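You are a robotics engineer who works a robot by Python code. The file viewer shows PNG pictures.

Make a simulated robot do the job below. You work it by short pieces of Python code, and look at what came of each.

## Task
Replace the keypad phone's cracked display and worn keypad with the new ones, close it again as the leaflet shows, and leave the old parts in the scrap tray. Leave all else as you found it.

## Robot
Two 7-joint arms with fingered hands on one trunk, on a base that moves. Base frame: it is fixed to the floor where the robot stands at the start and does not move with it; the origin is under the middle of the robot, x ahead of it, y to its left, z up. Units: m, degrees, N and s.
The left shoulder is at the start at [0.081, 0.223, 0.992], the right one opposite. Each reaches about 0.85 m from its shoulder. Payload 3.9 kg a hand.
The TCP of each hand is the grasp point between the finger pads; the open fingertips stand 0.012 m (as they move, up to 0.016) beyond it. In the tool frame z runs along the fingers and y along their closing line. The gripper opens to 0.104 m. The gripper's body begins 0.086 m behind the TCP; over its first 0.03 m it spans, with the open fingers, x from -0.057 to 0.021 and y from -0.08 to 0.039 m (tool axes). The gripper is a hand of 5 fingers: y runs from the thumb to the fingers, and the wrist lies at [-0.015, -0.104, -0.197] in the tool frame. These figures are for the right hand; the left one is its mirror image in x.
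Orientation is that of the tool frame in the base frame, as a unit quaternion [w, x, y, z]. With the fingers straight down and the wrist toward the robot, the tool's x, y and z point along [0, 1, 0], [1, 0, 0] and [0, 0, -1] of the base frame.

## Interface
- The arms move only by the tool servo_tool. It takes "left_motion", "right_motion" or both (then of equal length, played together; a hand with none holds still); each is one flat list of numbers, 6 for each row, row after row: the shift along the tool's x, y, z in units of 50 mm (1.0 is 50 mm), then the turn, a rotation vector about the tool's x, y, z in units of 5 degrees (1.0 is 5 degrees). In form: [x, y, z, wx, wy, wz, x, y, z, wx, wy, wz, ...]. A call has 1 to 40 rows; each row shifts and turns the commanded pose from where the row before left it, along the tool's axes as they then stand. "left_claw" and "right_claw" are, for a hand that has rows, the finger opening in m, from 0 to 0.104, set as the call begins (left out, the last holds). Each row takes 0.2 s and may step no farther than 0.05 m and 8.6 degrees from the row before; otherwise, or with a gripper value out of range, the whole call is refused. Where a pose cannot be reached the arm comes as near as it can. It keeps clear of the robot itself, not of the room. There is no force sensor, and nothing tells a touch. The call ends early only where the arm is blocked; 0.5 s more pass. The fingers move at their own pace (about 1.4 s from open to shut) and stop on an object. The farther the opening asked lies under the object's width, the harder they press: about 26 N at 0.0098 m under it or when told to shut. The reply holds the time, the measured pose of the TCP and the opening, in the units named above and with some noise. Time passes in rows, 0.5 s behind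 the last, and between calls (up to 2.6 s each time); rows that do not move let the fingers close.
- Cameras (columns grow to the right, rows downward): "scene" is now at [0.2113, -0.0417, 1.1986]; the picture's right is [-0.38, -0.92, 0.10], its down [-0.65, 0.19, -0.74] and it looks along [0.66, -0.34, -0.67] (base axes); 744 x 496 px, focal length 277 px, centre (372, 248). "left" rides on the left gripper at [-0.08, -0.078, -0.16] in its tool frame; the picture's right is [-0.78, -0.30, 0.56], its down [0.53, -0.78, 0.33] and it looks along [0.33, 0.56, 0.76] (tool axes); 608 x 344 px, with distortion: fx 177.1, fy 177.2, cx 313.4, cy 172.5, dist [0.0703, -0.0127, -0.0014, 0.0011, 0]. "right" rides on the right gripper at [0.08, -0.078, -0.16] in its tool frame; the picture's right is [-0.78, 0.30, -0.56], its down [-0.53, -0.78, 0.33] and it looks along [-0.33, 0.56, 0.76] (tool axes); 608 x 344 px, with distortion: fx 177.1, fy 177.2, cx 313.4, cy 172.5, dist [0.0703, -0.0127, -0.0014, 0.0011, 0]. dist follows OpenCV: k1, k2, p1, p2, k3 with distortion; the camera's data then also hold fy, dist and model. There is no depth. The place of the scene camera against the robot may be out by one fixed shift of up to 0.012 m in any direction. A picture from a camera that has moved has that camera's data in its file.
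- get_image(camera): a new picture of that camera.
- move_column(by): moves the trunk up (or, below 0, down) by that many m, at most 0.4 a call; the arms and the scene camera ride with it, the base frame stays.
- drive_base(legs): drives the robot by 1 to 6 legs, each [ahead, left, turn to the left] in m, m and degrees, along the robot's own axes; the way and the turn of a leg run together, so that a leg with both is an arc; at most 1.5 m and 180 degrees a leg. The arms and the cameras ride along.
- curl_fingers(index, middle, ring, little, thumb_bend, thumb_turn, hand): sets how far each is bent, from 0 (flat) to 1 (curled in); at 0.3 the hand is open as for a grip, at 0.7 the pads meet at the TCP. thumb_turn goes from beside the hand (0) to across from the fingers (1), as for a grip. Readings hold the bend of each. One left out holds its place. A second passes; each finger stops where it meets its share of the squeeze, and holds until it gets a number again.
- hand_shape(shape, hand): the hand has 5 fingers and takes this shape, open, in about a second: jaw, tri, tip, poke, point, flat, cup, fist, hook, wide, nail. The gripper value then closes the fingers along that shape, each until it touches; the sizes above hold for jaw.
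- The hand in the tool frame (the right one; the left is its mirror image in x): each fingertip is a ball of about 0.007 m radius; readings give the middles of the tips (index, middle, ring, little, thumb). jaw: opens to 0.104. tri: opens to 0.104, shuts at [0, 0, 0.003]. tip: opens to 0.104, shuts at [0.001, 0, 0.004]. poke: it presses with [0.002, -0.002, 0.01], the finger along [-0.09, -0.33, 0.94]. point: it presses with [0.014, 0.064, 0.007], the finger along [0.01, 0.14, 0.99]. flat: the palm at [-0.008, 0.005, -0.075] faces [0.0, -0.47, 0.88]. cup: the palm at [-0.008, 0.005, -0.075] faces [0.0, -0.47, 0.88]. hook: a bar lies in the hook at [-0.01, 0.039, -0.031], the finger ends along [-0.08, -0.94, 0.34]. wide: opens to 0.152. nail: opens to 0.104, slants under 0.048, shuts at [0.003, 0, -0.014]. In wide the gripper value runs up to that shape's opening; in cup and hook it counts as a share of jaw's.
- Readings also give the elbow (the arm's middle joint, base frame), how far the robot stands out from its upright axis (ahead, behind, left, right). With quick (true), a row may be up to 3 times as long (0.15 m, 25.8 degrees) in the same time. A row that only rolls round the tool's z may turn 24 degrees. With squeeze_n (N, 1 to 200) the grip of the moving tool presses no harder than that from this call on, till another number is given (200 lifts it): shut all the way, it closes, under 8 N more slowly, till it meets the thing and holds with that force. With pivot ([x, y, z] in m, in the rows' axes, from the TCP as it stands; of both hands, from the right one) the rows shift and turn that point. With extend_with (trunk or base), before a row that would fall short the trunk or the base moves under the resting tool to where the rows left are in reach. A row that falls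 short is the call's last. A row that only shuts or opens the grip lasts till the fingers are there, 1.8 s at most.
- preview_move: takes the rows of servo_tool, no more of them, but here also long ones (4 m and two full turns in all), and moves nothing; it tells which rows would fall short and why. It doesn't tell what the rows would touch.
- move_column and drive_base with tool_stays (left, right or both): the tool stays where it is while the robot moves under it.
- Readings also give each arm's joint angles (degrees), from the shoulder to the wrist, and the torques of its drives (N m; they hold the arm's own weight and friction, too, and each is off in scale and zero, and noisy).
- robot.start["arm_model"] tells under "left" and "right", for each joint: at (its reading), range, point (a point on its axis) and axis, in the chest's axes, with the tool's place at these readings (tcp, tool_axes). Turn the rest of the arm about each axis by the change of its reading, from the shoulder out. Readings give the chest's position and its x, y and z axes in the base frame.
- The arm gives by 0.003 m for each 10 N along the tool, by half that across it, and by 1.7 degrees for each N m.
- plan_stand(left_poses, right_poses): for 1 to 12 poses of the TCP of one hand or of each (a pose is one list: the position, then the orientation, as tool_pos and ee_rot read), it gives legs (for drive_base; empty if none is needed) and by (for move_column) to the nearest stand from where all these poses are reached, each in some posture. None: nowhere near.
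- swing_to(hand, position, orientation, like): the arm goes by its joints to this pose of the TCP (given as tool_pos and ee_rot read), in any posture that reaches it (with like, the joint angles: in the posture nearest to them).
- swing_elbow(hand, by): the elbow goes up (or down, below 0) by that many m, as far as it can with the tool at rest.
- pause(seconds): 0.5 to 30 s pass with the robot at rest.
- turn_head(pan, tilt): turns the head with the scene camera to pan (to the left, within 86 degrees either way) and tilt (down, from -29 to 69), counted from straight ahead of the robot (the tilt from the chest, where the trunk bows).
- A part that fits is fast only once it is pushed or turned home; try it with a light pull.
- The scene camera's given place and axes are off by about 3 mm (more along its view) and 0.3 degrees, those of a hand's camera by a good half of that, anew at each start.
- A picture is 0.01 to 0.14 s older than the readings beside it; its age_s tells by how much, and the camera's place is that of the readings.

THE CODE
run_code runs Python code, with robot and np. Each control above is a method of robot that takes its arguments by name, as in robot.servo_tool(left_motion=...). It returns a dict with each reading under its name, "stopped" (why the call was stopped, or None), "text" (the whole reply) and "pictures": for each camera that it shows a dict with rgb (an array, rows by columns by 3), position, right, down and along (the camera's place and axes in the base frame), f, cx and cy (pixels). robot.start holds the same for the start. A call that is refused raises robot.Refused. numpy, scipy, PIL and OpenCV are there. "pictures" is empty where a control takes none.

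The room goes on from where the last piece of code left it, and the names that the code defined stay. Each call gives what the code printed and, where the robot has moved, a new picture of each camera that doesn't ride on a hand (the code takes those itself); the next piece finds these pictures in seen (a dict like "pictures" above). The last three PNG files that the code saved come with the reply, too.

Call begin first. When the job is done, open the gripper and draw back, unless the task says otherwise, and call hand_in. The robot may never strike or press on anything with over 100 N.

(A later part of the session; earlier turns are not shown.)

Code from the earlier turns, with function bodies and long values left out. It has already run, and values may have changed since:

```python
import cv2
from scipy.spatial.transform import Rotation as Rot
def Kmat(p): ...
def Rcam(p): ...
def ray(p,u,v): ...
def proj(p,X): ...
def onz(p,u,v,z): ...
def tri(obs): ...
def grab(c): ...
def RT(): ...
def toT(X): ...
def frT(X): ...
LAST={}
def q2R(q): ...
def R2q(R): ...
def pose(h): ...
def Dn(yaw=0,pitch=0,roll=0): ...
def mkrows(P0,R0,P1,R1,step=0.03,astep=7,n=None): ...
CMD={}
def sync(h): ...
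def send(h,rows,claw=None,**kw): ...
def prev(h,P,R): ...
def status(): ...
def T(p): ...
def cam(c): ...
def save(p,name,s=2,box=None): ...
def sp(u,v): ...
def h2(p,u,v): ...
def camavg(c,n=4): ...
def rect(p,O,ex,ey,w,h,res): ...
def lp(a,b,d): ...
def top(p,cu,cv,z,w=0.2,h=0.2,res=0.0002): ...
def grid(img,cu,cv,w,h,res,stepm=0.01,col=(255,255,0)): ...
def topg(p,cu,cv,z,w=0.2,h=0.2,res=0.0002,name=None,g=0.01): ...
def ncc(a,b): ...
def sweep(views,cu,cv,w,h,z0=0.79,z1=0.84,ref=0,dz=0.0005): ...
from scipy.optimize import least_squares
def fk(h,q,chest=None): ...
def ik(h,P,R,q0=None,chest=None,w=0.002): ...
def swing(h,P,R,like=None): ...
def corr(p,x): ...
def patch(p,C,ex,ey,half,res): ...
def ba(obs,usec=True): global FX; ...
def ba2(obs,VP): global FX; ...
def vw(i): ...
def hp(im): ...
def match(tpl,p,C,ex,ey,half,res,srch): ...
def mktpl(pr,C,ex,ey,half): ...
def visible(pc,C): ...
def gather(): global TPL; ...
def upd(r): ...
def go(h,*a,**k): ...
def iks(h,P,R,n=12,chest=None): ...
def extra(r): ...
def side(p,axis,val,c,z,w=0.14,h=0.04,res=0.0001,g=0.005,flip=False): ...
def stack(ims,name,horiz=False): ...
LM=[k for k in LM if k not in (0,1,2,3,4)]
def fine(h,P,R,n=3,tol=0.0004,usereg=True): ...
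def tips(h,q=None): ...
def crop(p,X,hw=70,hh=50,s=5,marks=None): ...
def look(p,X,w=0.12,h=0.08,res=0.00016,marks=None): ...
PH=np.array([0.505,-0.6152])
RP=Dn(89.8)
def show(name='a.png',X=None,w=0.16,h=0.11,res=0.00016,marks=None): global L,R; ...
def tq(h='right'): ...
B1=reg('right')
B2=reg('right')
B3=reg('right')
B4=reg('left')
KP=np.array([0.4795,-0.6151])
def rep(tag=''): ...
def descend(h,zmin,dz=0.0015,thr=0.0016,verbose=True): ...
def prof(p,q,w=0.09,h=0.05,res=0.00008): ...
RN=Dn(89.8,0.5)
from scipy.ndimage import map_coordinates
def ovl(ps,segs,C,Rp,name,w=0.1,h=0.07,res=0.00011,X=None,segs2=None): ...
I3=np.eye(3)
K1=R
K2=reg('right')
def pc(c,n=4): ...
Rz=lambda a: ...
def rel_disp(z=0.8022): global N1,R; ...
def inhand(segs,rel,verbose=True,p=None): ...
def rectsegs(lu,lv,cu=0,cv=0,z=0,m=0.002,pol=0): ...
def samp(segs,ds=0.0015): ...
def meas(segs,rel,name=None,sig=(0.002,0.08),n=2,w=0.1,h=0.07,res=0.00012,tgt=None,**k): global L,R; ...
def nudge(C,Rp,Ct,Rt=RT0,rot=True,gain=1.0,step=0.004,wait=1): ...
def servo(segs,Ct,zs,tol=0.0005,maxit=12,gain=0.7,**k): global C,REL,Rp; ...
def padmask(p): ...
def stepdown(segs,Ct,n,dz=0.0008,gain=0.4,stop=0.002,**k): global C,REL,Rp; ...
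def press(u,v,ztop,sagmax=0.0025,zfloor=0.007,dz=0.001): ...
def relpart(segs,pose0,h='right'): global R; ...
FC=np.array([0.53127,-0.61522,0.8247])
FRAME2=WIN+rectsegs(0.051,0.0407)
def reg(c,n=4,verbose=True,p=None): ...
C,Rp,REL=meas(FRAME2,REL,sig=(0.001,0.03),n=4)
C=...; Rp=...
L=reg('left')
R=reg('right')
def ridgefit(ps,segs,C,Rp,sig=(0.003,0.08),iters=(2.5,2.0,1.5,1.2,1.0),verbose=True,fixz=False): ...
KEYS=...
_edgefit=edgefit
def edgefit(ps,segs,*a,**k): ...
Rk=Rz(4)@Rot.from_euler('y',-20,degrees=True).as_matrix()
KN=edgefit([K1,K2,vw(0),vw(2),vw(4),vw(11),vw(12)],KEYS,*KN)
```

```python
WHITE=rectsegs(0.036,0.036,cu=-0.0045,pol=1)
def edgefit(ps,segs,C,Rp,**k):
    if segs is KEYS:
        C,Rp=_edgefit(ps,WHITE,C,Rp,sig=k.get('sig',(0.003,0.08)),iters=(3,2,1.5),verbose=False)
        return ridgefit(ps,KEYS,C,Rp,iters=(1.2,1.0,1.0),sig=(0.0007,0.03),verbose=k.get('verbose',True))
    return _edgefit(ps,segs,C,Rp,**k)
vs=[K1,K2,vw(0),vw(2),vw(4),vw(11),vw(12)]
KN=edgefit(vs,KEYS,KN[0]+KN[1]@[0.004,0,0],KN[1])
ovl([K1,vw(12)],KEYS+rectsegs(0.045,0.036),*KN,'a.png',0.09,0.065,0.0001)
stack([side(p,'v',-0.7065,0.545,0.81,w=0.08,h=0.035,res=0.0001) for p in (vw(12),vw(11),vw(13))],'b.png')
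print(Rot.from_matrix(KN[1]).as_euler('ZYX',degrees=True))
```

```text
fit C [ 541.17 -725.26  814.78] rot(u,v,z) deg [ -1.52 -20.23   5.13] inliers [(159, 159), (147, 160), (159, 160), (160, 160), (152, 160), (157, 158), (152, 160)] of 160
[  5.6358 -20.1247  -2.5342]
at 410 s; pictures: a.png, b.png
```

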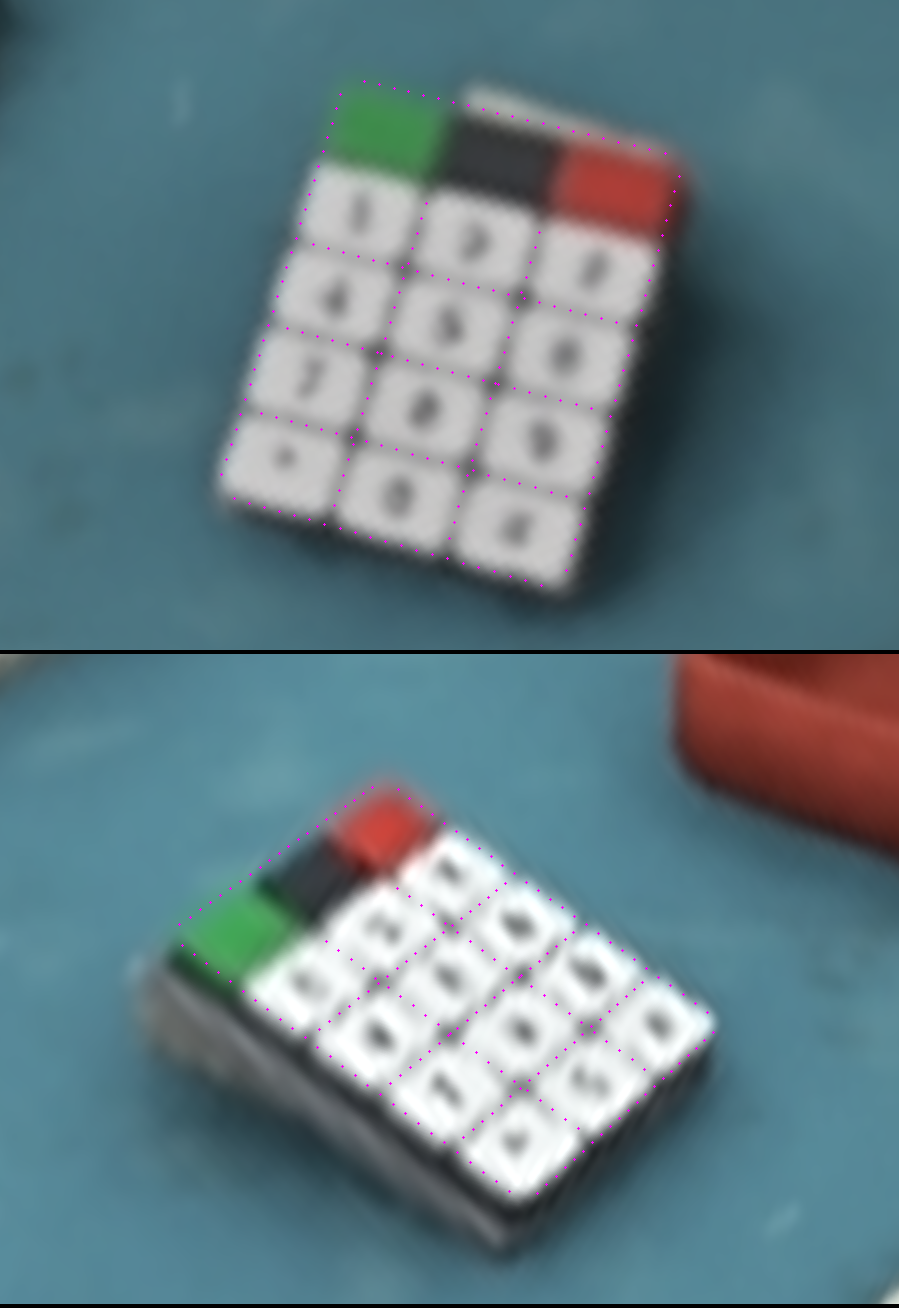

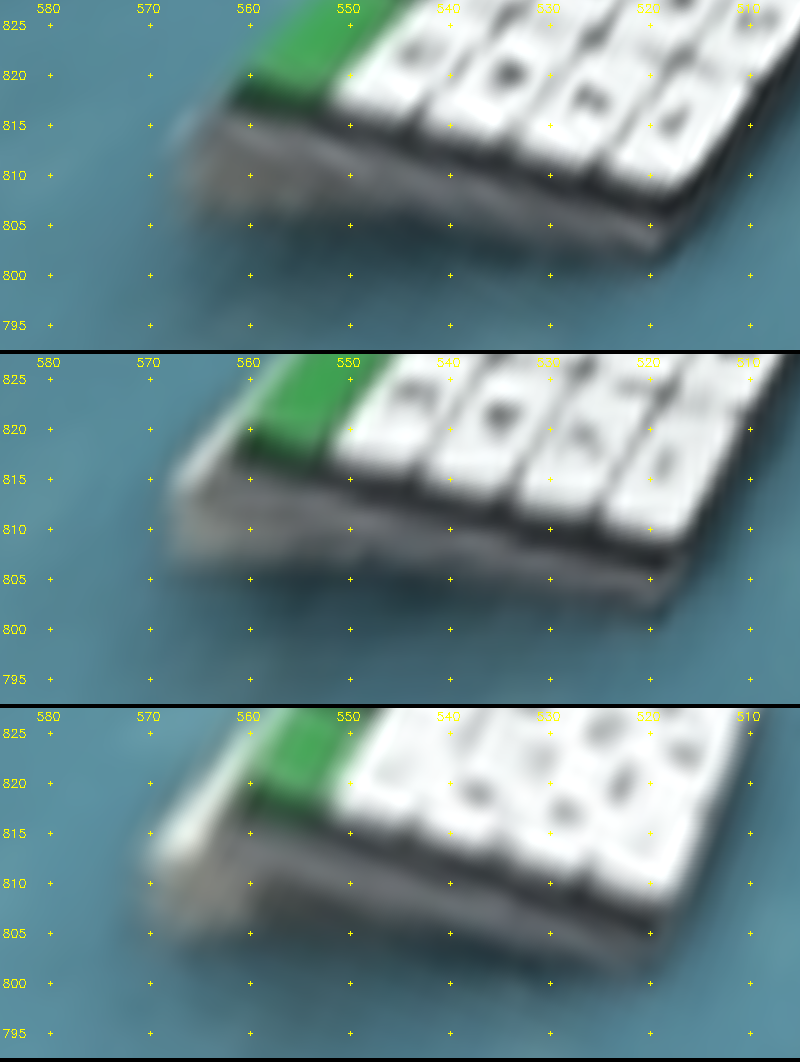

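```python
LM=[k for k in LM if k not in (8,9)]
Rk=KN[1]@Rot.from_rotvec(np.radians([-0.3,-0.5,0])).as_matrix()
RG=Rk@Dn(90,1.2); PG=KN[0]+Rk@np.array([0.001,0.0005,0.0028]); up=Rk[:,2]
print(PG,ik('right',PG,RG))
upd(robot.hand_shape(shape='tri',hand='right'))
go('right',PG+0.05*up,RG,claw=0.054,step=0.025,astep=5,wait=1)
go('right',PG+0.016*up,step=0.01,wait=1)
R=fine('right',PG+0.016*up,RG,tol=0.001,n=2)
go('right',d=-0.015*up,step=0.005,wait=1)
R=fine('right',PG,RG,tol=0.0009,n=5); L=reg('left'); R=reg('right'); print(Rk.T@(R['tcp'][0]-KN[0]))
stack([look(p,KN[0],0.12,0.08,0.00013) for p in (L,R)],'a.png'); status()
```

```text
[ 0.5411 -0.7246  0.8177] (array([ 52.,  78., -31.,  92., 116., -79., -95.]), 0.0, array([ 0.196, -0.853,  0.967]))
right at [ 0.523  -0.7237  0.8636] err mm [-0.3  0.2 -0.9] deg [ 0.3  0.1 -0.1] gap 0.0535
right at [ 0.5345 -0.7238  0.8297] err mm [-0.9  0.6 -3. ] deg [ 0.2  0.3 -0.1] gap 0.0535
right true [ 0.5352 -0.7248  0.8333] err mm [-0.2 -0.4  0.6] [-0.31 -0.09  0.4 ]
right at [ 0.5403 -0.7259  0.8215] err mm [-1.6  0.7  0.8] deg [ 0.  -0.2  0.2] gap 0.0535
right true [ 0.5414 -0.7249  0.8173] err mm [ 0.4 -0.2 -0.4] [-0.19  0.   -0.07]
[0.0012 0.0002 0.0023]
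robot x, y, heading [0.1685, -0.2686, 21.3]
stands out [0.519, 0.433, 0.307, 0.606]
trunk travel left (down, up) [-0.147, 0.244]
left_joint angles [97.6, 8.4, -88.4, 111.8, -154.2, 74.5, -101.2]
right_joint angles [104.7, 82.6, -93.8, 92.3, 126.2, -69.8, -99.5]
left [ 0.5495 -0.4692  0.8696] elbow [ 0.4569 -0.0597  0.9925]
right [ 0.5429 -0.7245  0.8179] elbow [ 0.1912 -0.8599  1.0212]
at 417 s; pictures: scene, a.png
```

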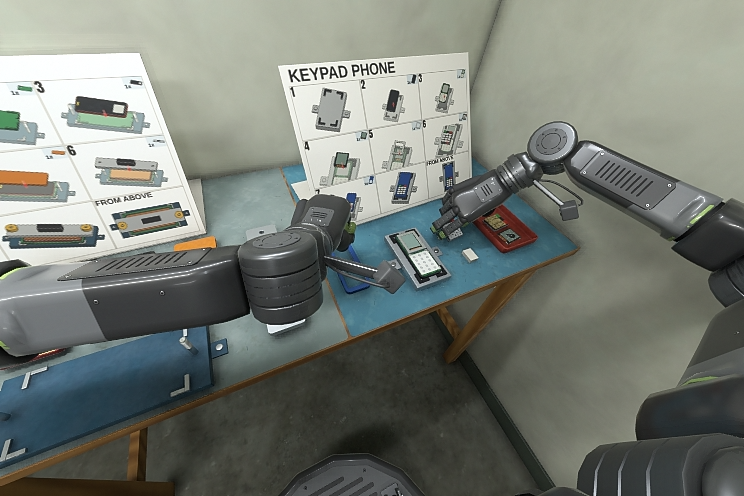

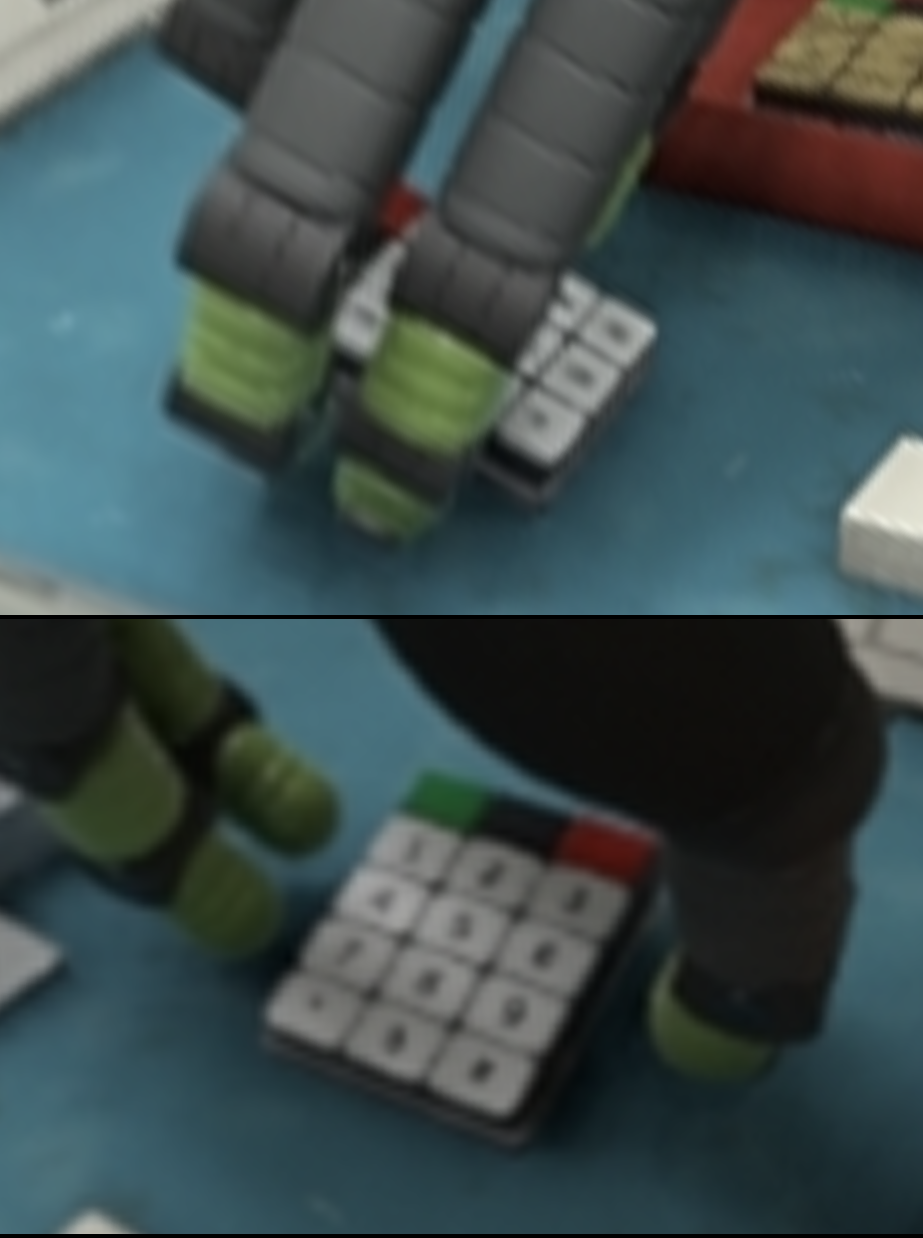

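```python
go('right',claw=0.0,squeeze_n=7,wait=9); print(LAST['right_fingertips'])
go('right',d=[-0.002,0,0.008],step=0.003,wait=1)
P,Rr=R['tcp'];REL=(Rr.T@(KN[0]-P),Rr.T@KN[1])
C,Rp,REL=meas(KEYS,REL,'a.png',w=0.12,h=0.08,res=0.00013);print(REL[0],np.degrees(Rot.from_matrix(Dn(90)@REL[1]).as_rotvec()))
```

```text
right at [ 0.5419 -0.7245  0.8176] err mm [-0.6  0.8 -0.1] deg [-0.2 -0.2  0.2] gap 0.0309
[[0.0094, 0.0217, 0.004], [-0.0082, 0.0223, 0.0036], [-0.0249, -0.0039, -0.0657], [-0.0372, -0.0065, -0.0698], [-0.0002, -0.0259, 0.003]]
right at [ 0.5405 -0.7242  0.826 ] err mm [0.1 1.1 0.3] deg [-0.2 -0.2  0.2] gap 0.0308
fit C [ 539.05 -726.26  821.97] rot(u,v,z) deg [ -1.72 -19.99   4.77] inliers [(51, 65), (155, 158)] of 160
[ 0.0017 -0.0019  0.0033] [-0.8906  0.701  -0.3452]
at 421 s; pictures: scene, a.png
```

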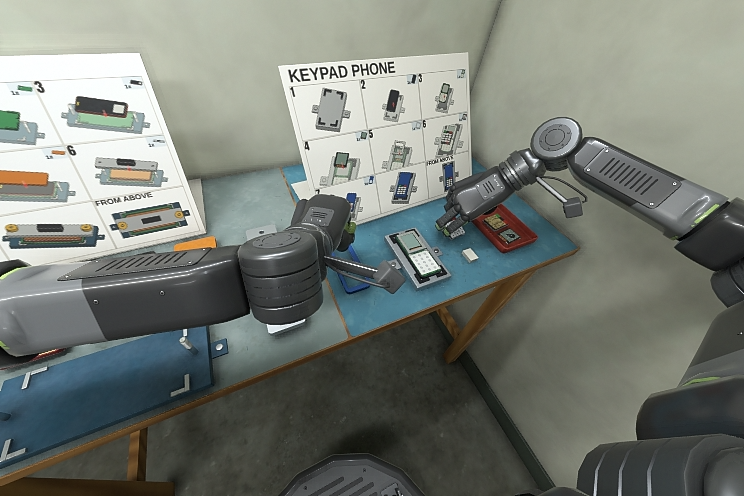

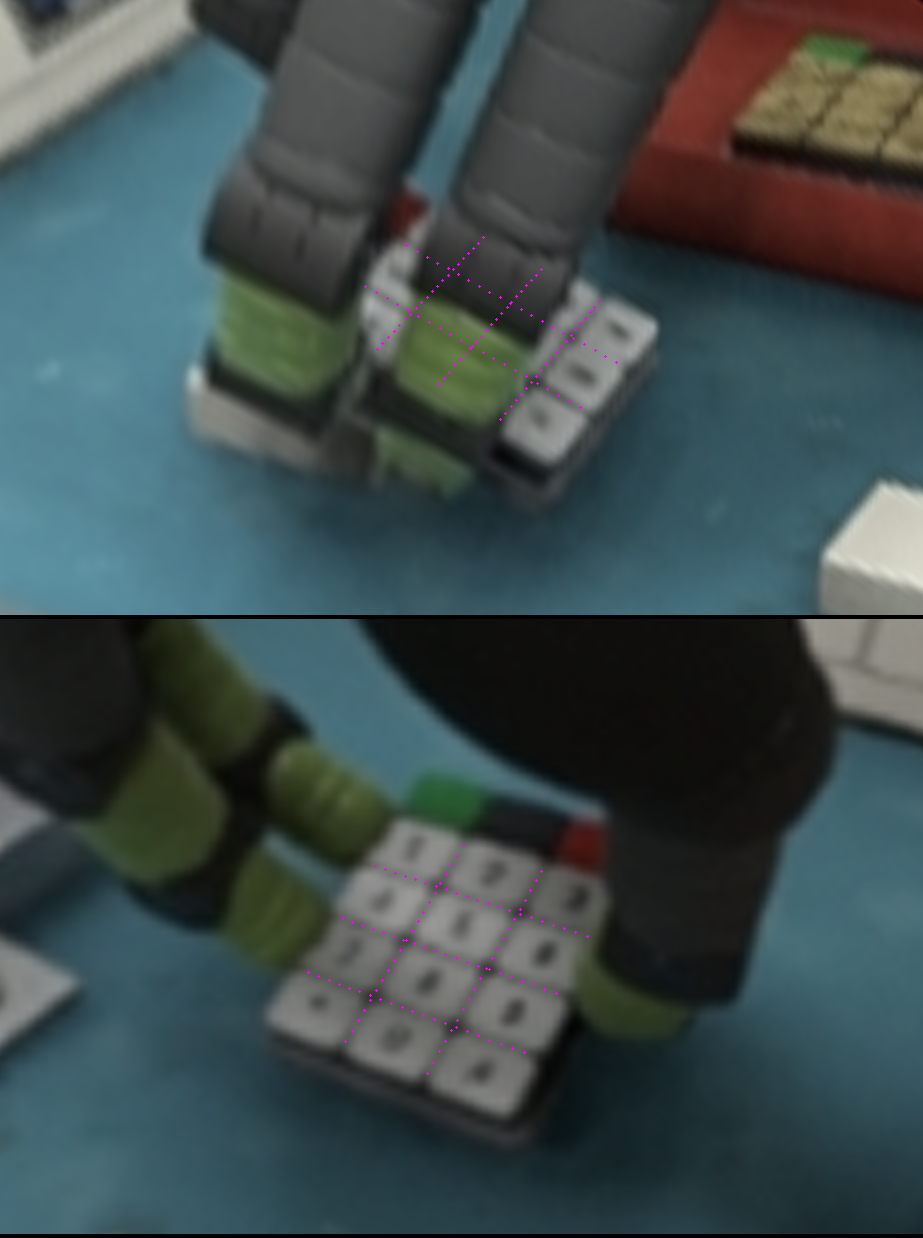

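```python
go('right',d=[0,0,0.03],step=0.008)
KC=np.array([0.47952,-0.61504,0.8281]); RKt=Rot.from_rotvec(np.radians([0.35,0.52,-0.16])).as_matrix()
Rt=RKt@REL[1].T; Pt=KC-Rt@REL[0]
go('right',Pt+[0,0,0.03],Rt,step=0.02,astep=4,wait=1)
go('right',Pt+[0,0,0.014],step=0.008,wait=1)
C,Rp,REL=meas(KEYS,REL);print(REL[0])
nudge(C,Rp,KC+[0,0,0.006],Rt=RKt)
C,Rp,REL=meas(KEYS,REL,'a.png');print(REL[0],LAST['right_finger_gap'])
```

```text
right at [ 0.5395 -0.7242  0.8552] err mm [-1.   1.1 -0.5] deg [-0.   0.1  0.1] gap 0.0308
right at [ 0.4804 -0.6118  0.8613] err mm [-0.8  1.4 -0.2] deg [ 0.1 -0.1  0.3] gap 0.0307
right at [ 0.4821 -0.613   0.8456] err mm [0.8 0.2 0.1] deg [ 0.1 -0.1  0.3] gap 0.0307
fit C [ 479.14 -614.19  841.71] rot(u,v,z) deg [ 1.09 -0.55 -0.89] inliers [(91, 112), (156, 156)] of 160
[ 0.0019 -0.0023  0.0032]
fit C [ 479.21 -614.76  833.84] rot(u,v,z) deg [ 0.04  0.38 -0.42] inliers [(95, 112), (154, 154)] of 160
[ 0.0017 -0.0023  0.0032] 0.0303
at 426 s; pictures: scene, a.png
```

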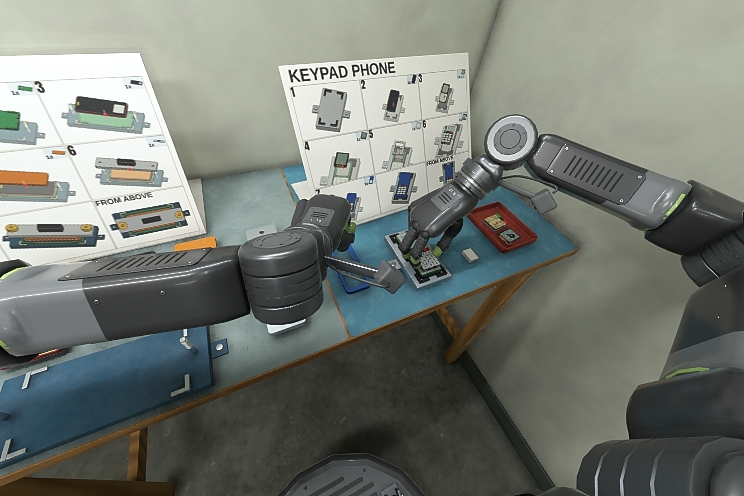

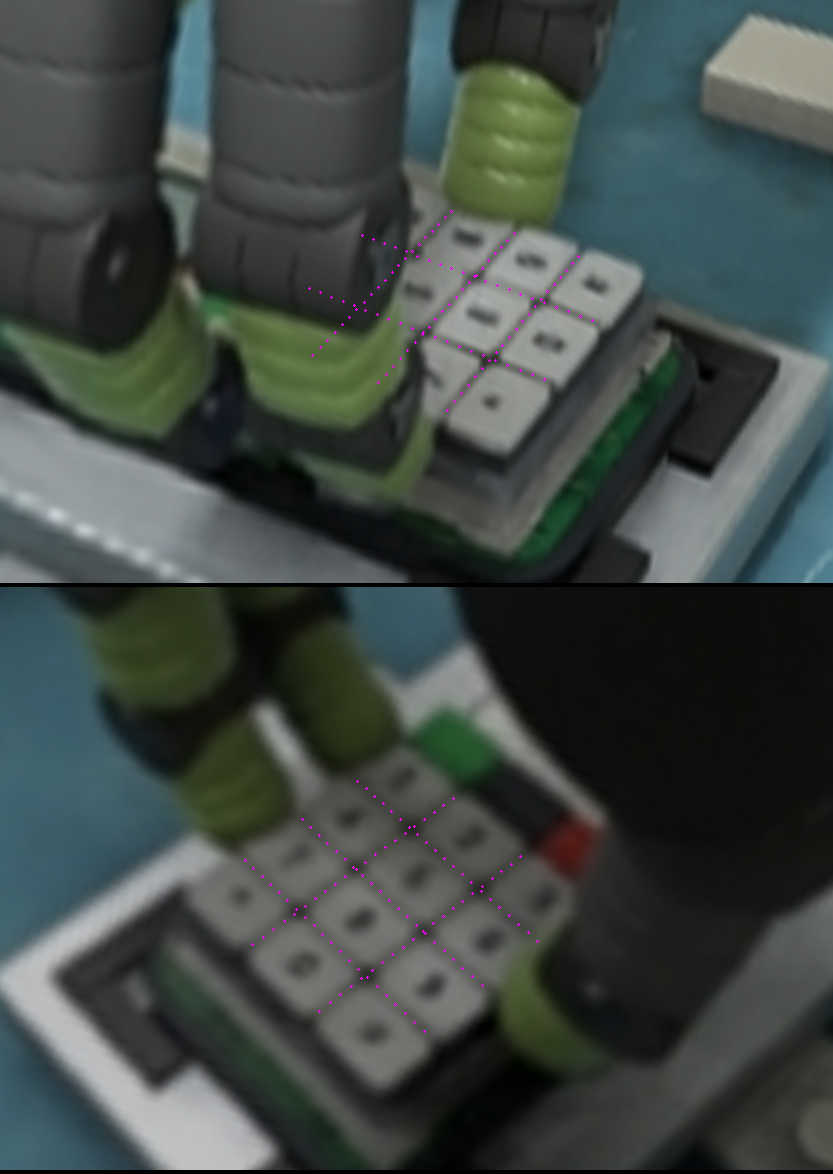

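```python
ok=servo(KEYS,KC,[0.8315,0.8298],tol=0.0005,maxit=12);print(ok)
if ok: stepdown(KEYS,KC,6,stop=0.0018)
ovl([L,R],KEYS,C,Rp,'a.png',0.1,0.07,0.00012)
```

```text
it 0 aim z 0.8315 err mm [ 0.37 -0.18  3.53] rot [0.4 0.6 1.6] sag -0.6 [10.06  9.91  0.87  0.39]
it 1 aim z 0.8298 err mm [-0.26  0.61  2.02] rot [0.5 0.7 0.8] sag 0.1 [10.23 10.17  0.78  0.39]
it 2 aim z 0.8298 err mm [-0.41  0.11  1.52] rot [0.6 0.6 0.3] sag 0.0 [10.11 10.25  0.91  0.33]
True
err mm [-0.38 -0.34  1.27] rot [0.4 0.3 0.2] sag -0.7 [9.82 9.79 0.9  0.25] tcp z 0.8327 0.0304
err mm [-0.17 -0.02  0.79] rot [ 0.4 -0.1 -0.2] sag -0.3 [9.24 9.24 0.54 0.39] tcp z 0.8320 0.0308
err mm [-0.15  0.14  0.54] rot [ 0.8 -0.7 -0.2] sag 0.3 [8.74 8.94 0.38 0.31] tcp z 0.8320 0.0308
err mm [0.05 0.03 0.46] rot [ 0.5 -0.5 -0.1] sag 0.9 [ 8.62  7.83 -0.4   0.39] tcp z 0.8318 0.0309
err mm [0.05 0.09 0.4 ] rot [ 0.3 -0.6 -0.2] sag 1.7 [ 8.04  8.1  -0.26  0.34] tcp z 0.8317 0.0309
err mm [-0.03  0.33  0.06] rot [-0.2  0.5 -0.3] sag 2.1 [ 7.41  7.1  -0.5   0.24] tcp z 0.8311 0.031
at 430 s; pictures: scene, a.png
```

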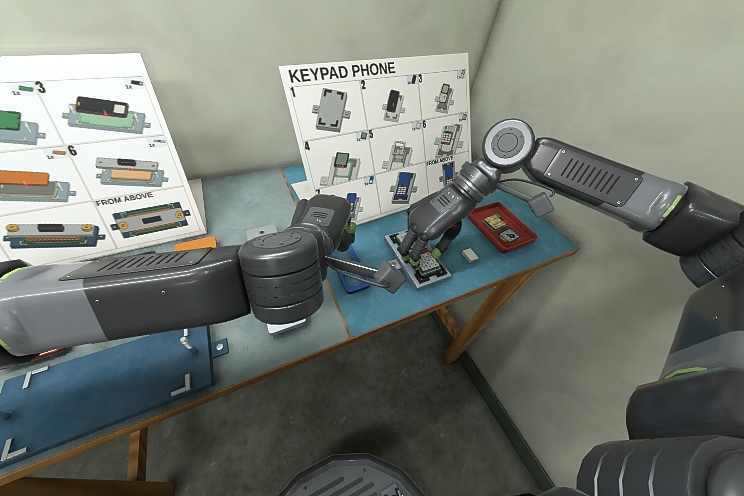

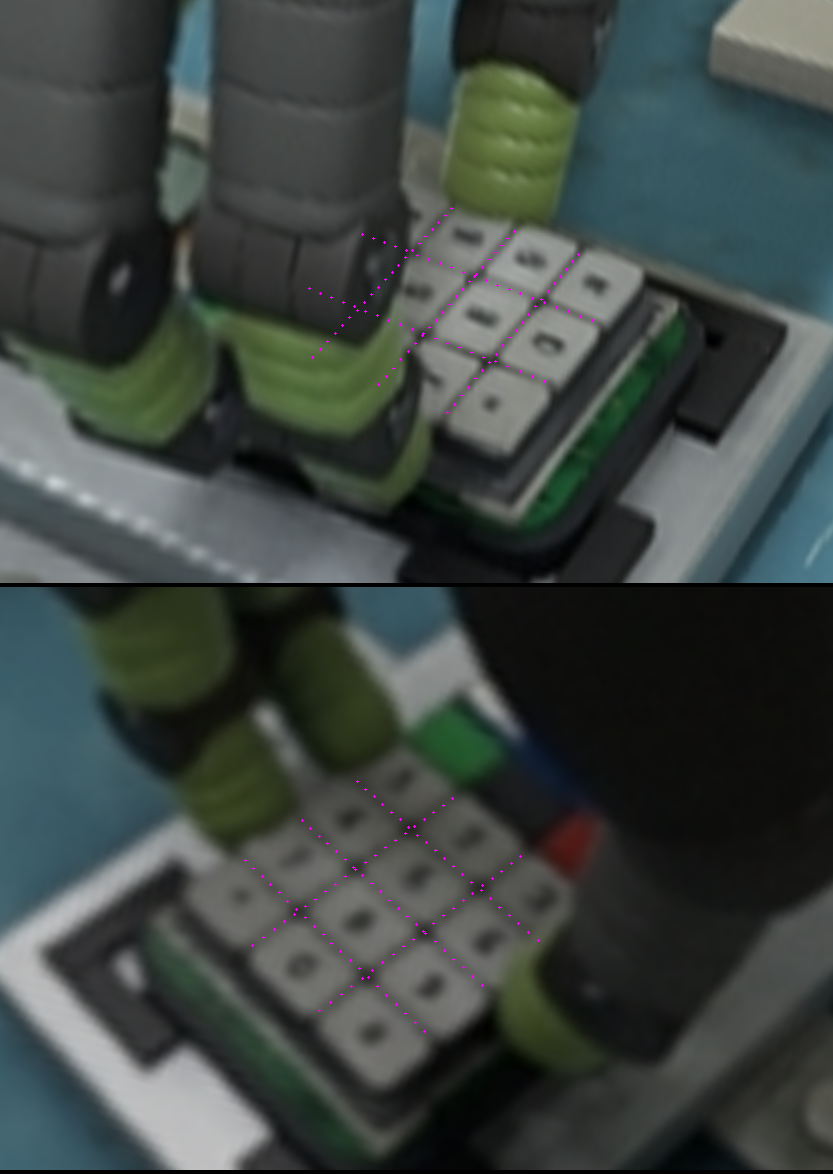

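```python
go('right',d=[0,0,0.0015],wait=1)
go('right',claw=0.05,wait=5)
go('right',d=[0,0,0.01],step=0.004)
go('right',d=[0,0,0.04],step=0.012)
go('right',[0.57,-0.65,0.875],Dn(85,10),wait=3)
L=reg('left');R=reg('right')
C,Rp=edgefit([L,R],KEYS,KC,I3); edgefit([L,R],FRAME2,FC,I3)
stack([look(p,[0.505,-0.615,0.822],0.14,0.09,0.00013) for p in (L,R)],'a.png')
stack([topg(p,0.505,-0.615,0.822,0.06,0.125,0.00012) for p in (B4,L,R)],'b.png',True)
```

```text
right at [ 0.482  -0.6126  0.8312] err mm [-0.2  1.9  0.7] deg [ 0.3 -0.1  0. ] gap 0.0309
right at [ 0.4809 -0.6133  0.8294] err mm [-1.3  1.2 -1.1] deg [0.1 0.1 0.1] gap 0.0494
right at [ 0.4824 -0.6144  0.839 ] err mm [ 0.2  0.1 -1.5] deg [0.  0.1 0.2] gap 0.0494
right at [ 0.4812 -0.6147  0.8795] err mm [-1.  -0.2 -1. ] deg [0.1 0.  0.1] gap 0.0494
right at [ 0.5695 -0.6495  0.875 ] err mm [-0.5  0.5  0. ] deg [-0.2  0.1  0.1] gap 0.0494
fit C [ 479.64 -615.24  828.16] rot(u,v,z) deg [ 0.07  0.3  -0.22] inliers [(144, 156), (160, 160)] of 160
fit C [ 531.21 -615.21  824.81] rot(u,v,z) deg [0.34 0.56 0.14] inliers [(190, 260), (269, 284)] of 284
at 436 s; pictures: scene, a.png, b.png
```

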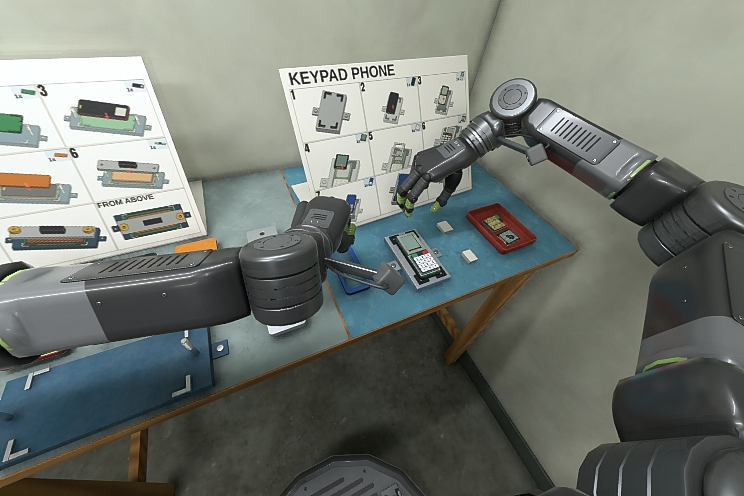

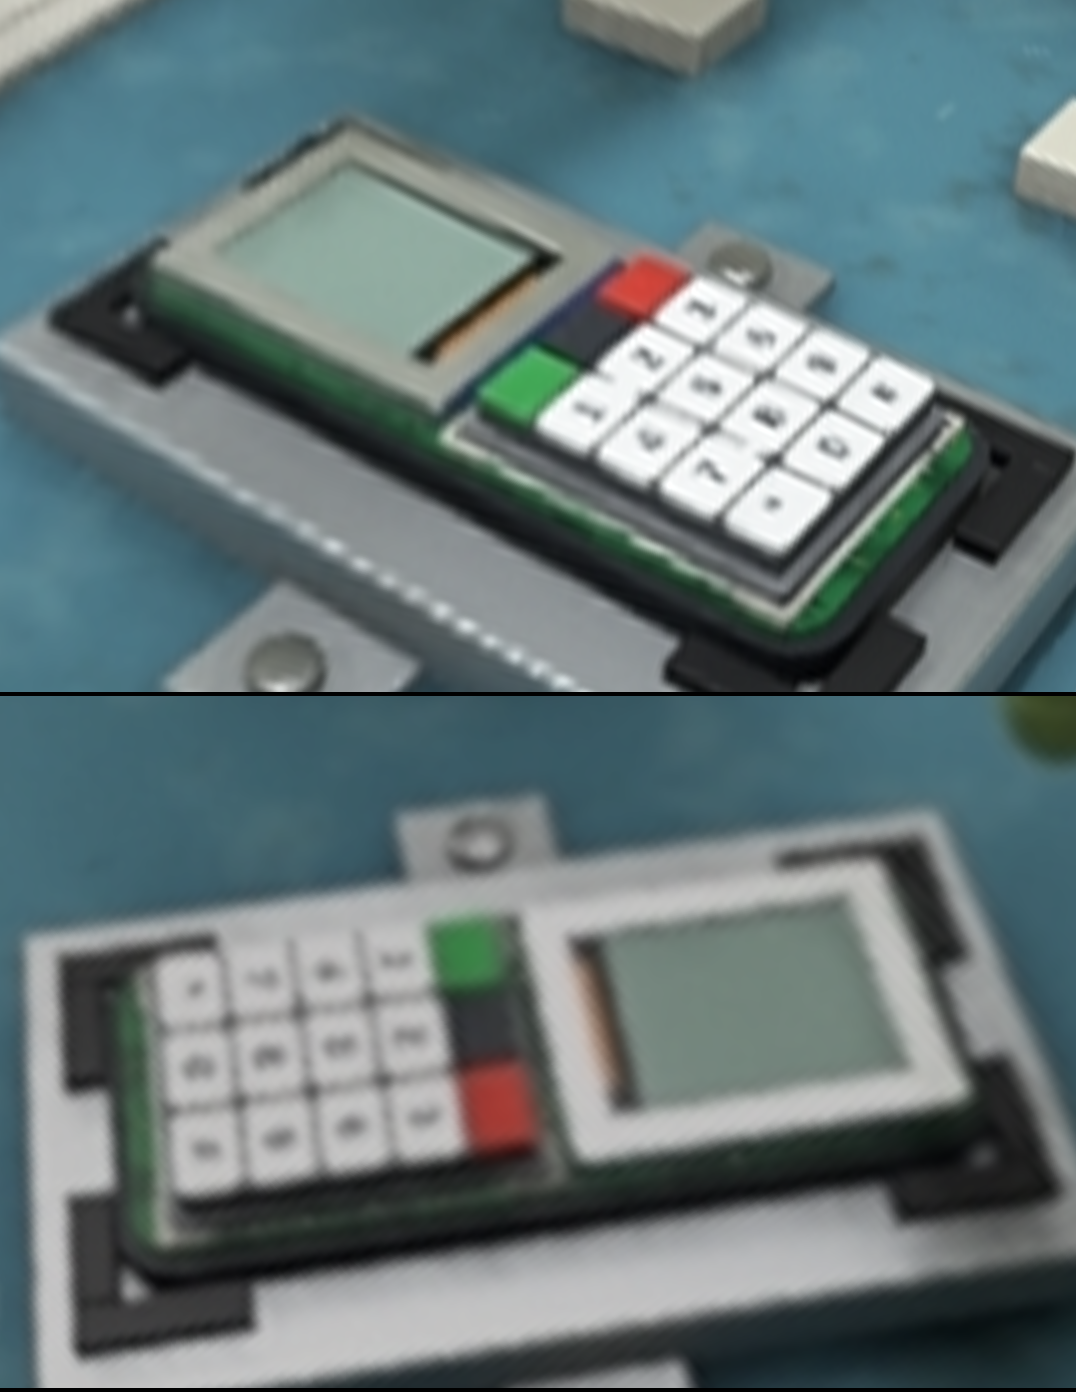

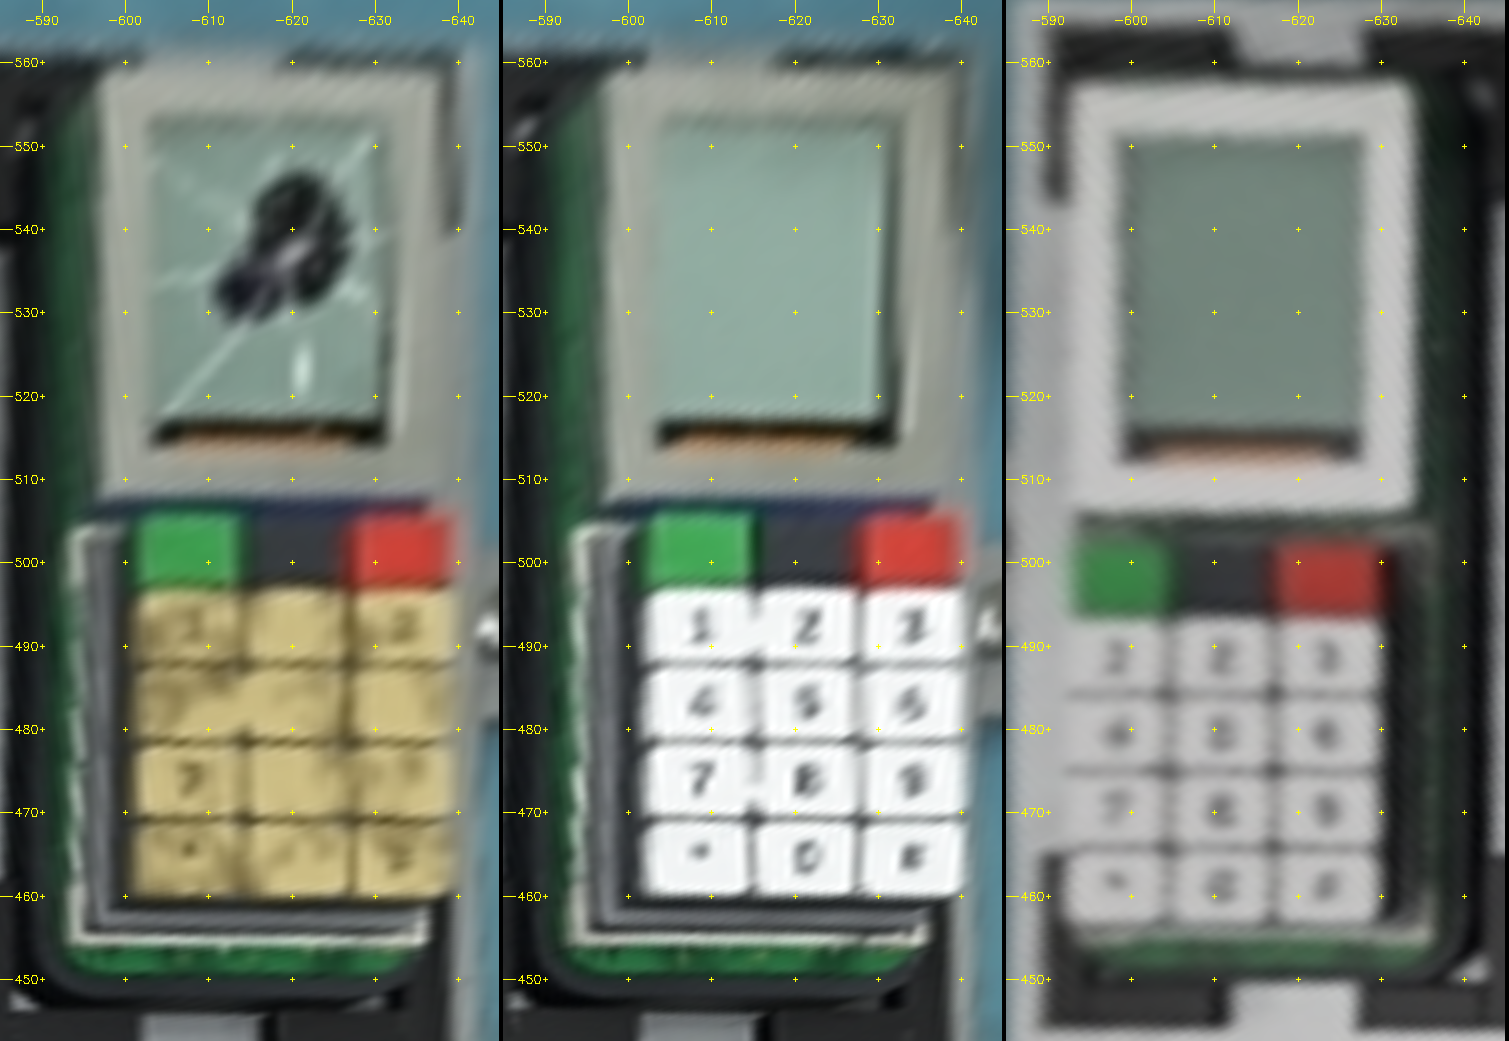

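```python
LM=[k for k in LM if k<37]
COVER=rectsegs(0.112,0.048,m=0.009,pol=1)+rectsegs(0.0458,0.0369,cu=-0.0255,pol=-1)+rectsegs(0.0383,0.0298,cu=0.0271,pol=-1)
CH=dict(chan=(0,-0.8,0.8))
CT=edgefit([vw(i) for i in (0,1,4,5,6,7,11,14)],COVER,[*PH,0.828],I3,**CH)
edgefit([vw(i) for i in (4,11)],COVER,[*PH,0.828],I3,**CH)
go('left',[0.53,-0.34,0.90],Dn(-35,25))
go('right',[0.53,-0.55,0.87],RP,claw=0.066)
go('right',[0.533,-0.481,0.85],RP,wait=2)
L=reg('left');R=reg('right')
CM=edgefit([L,R],COVER,[0.533,-0.481,0.8088],I3,**CH);CM=edgefit([L,R],COVER,*CM,**CH)
ovl([L,R],COVER,*CM,'a.png',0.15,0.1,0.00015)
```

```text
fit C [ 505.46 -615.15  827.53] rot(u,v,z) deg [ 0.06  0.39 -0.24] inliers [(362, 461), (384, 491), (356, 474), (372, 481), (353, 480), (379, 475), (351, 472), (369, 459)] of 512
fit C [ 505.41 -615.24  827.48] rot(u,v,z) deg [ 0.35  0.45 -0.3 ] inliers [(352, 482), (353, 469)] of 512
left at [ 0.5308 -0.3401  0.9   ] err mm [ 0.8 -0.1  0. ] deg [-0.2  0.2  0.2] gap 0.0
right at [ 0.5286 -0.5489  0.871 ] err mm [-1.4  1.1  1. ] deg [ 0.1 -0.  -0.1] gap 0.0666
right at [ 0.532  -0.4803  0.8501] err mm [-1.   0.7  0.1] deg [ 0.1 -0.  -0.1] gap 0.0666
fit C [ 532.37 -481.81  807.47] rot(u,v,z) deg [0.01 0.07 0.2 ] inliers [(278, 371), (244, 398)] of 512
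fit C [ 532.37 -481.81  807.46] rot(u,v,z) deg [0.01 0.07 0.2 ] inliers [(278, 371), (246, 398)] of 512
at 440 s; pictures: scene, a.png
```

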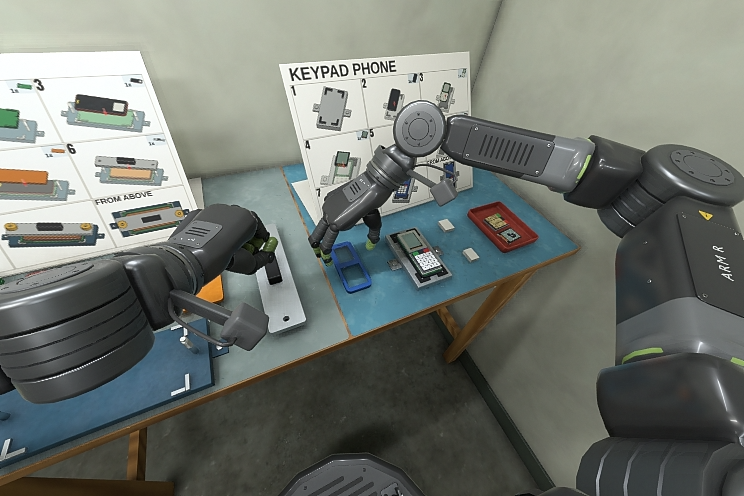

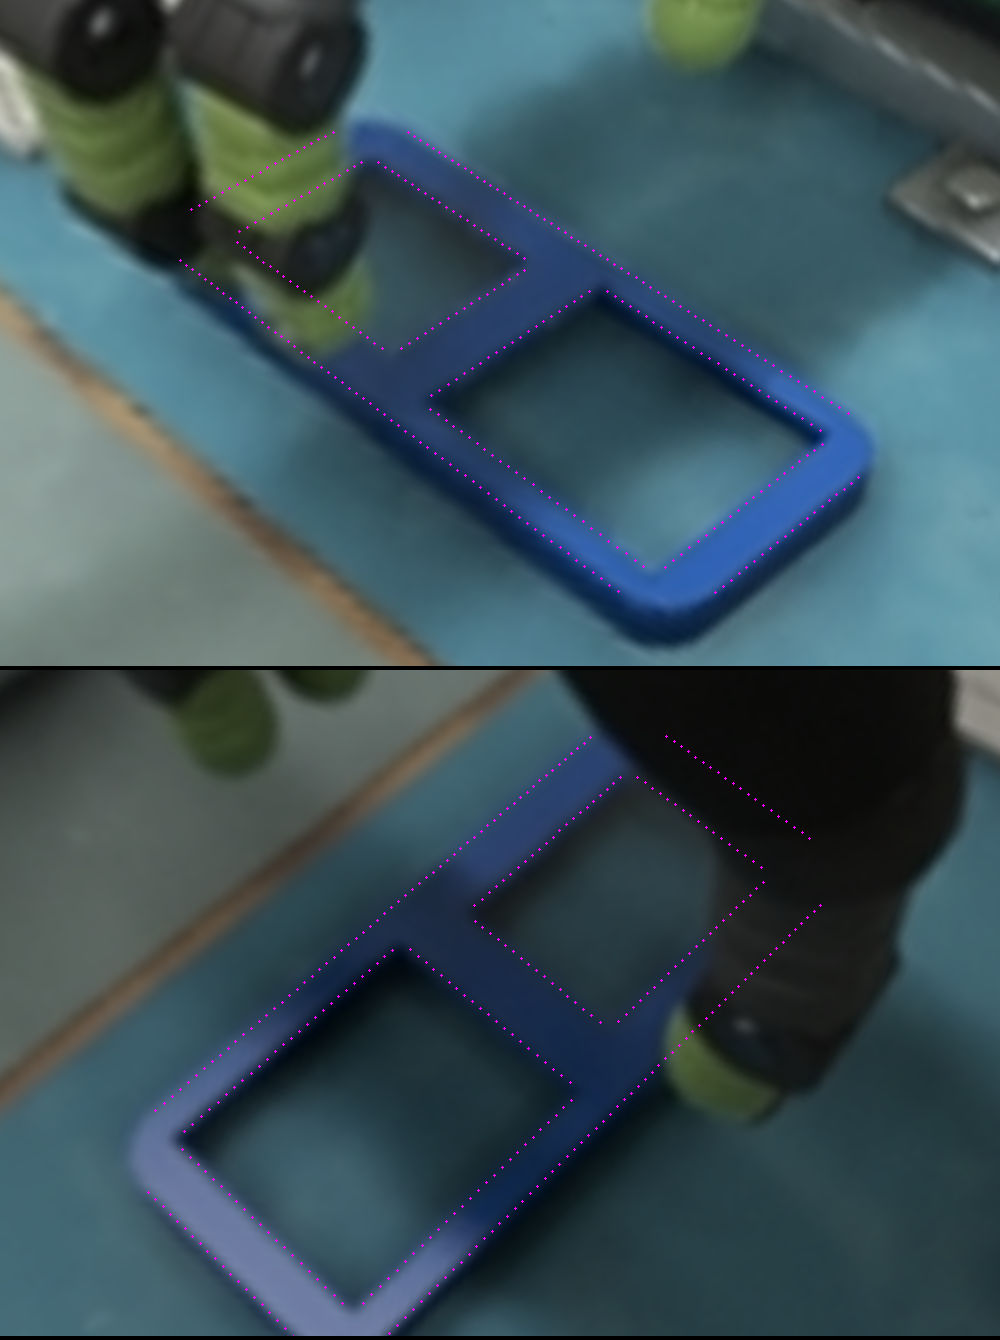

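```python
RCv=Dn(90.2,1.2); PG=np.array([CM[0][0]+0.001,CM[0][1]+0.0008,0.8125])
go('right',PG+[0,0,0.004],RCv,claw=0.06,step=0.008,wait=1)
for i in range(2):
    R=reg('right',n=2); Cq,_=edgefit([R],COVER,*CM,fixz=True,verbose=False,**CH); d=Cq-R['tcp'][0]; print(d*1000)
    go('right',d=[0.7*(d[0]+0.001),0.7*(d[1]+0.0008),-0.0015],wait=1)
descend('right',0.808,dz=0.001,thr=0.001)
go('right',claw=0.0,squeeze_n=7,wait=8); print(LAST['right_fingertips'])
R=reg('right');P,Rr=R['tcp'];REL=(Rr.T@(CM[0]-P),Rr.T@CM[1]); print(REL[0])
go('right',d=[0,0,0.012],step=0.003,wait=1)
C,Rp,REL=meas(COVER,REL,'a.png',w=0.15,h=0.1,res=0.00015,**CH);print(REL[0],LAST['right_finger_gap'])
```

```text
right at [ 0.5332 -0.4794  0.8159] err mm [-0.2  1.6 -0.6] deg [-0.2 -0.3  0.1] gap 0.0614
[-1.0086 -1.9416 -8.5269]
right at [ 0.5332 -0.4808  0.8152] err mm [-0.2  1.   0.2] deg [-0.2 -0.3  0.1] gap 0.0614
[-1.077  -1.5557 -7.5027]
right at [ 0.5333 -0.4821  0.8127] err mm [ 0.   0.3 -0.8] deg [-0.2 -0.3 -0.1] gap 0.0614
cmd 0.8125 read 0.8133 [13.59 -0.25  9.8  -0.23  0.44  0.4  -0.02] 0.0614
cmd 0.8115 read 0.8131 [12.65 -0.29  9.15 -0.26  0.31  0.52 -0.01] 0.0614
right at [ 0.5324 -0.4829  0.8128] err mm [-0.9 -0.5  1.3] deg [-0.3 -0.3  0.2] gap 0.0401
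[[0.0091, 0.0228, 0.0037], [-0.0082, 0.0234, 0.0045], [-0.0253, -0.0056, -0.0647], [-0.0375, -0.0046, -0.0702], [-0.0004, -0.0347, 0.0025]]
[ 0.0004 -0.0004  0.0041]
right at [ 0.5326 -0.4822  0.8213] err mm [-0.7  0.1 -2.2] deg [-0.2 -0.3  0.1] gap 0.0307
fit C [ 530.63 -486.37  816.32] rot(u,v,z) deg [ 1.6  -1.38  0.32] inliers [(158, 245), (43, 95)] of 512
[ 0.0013 -0.0058  0.0062] 0.0307
at 448 s; pictures: scene, a.png
```

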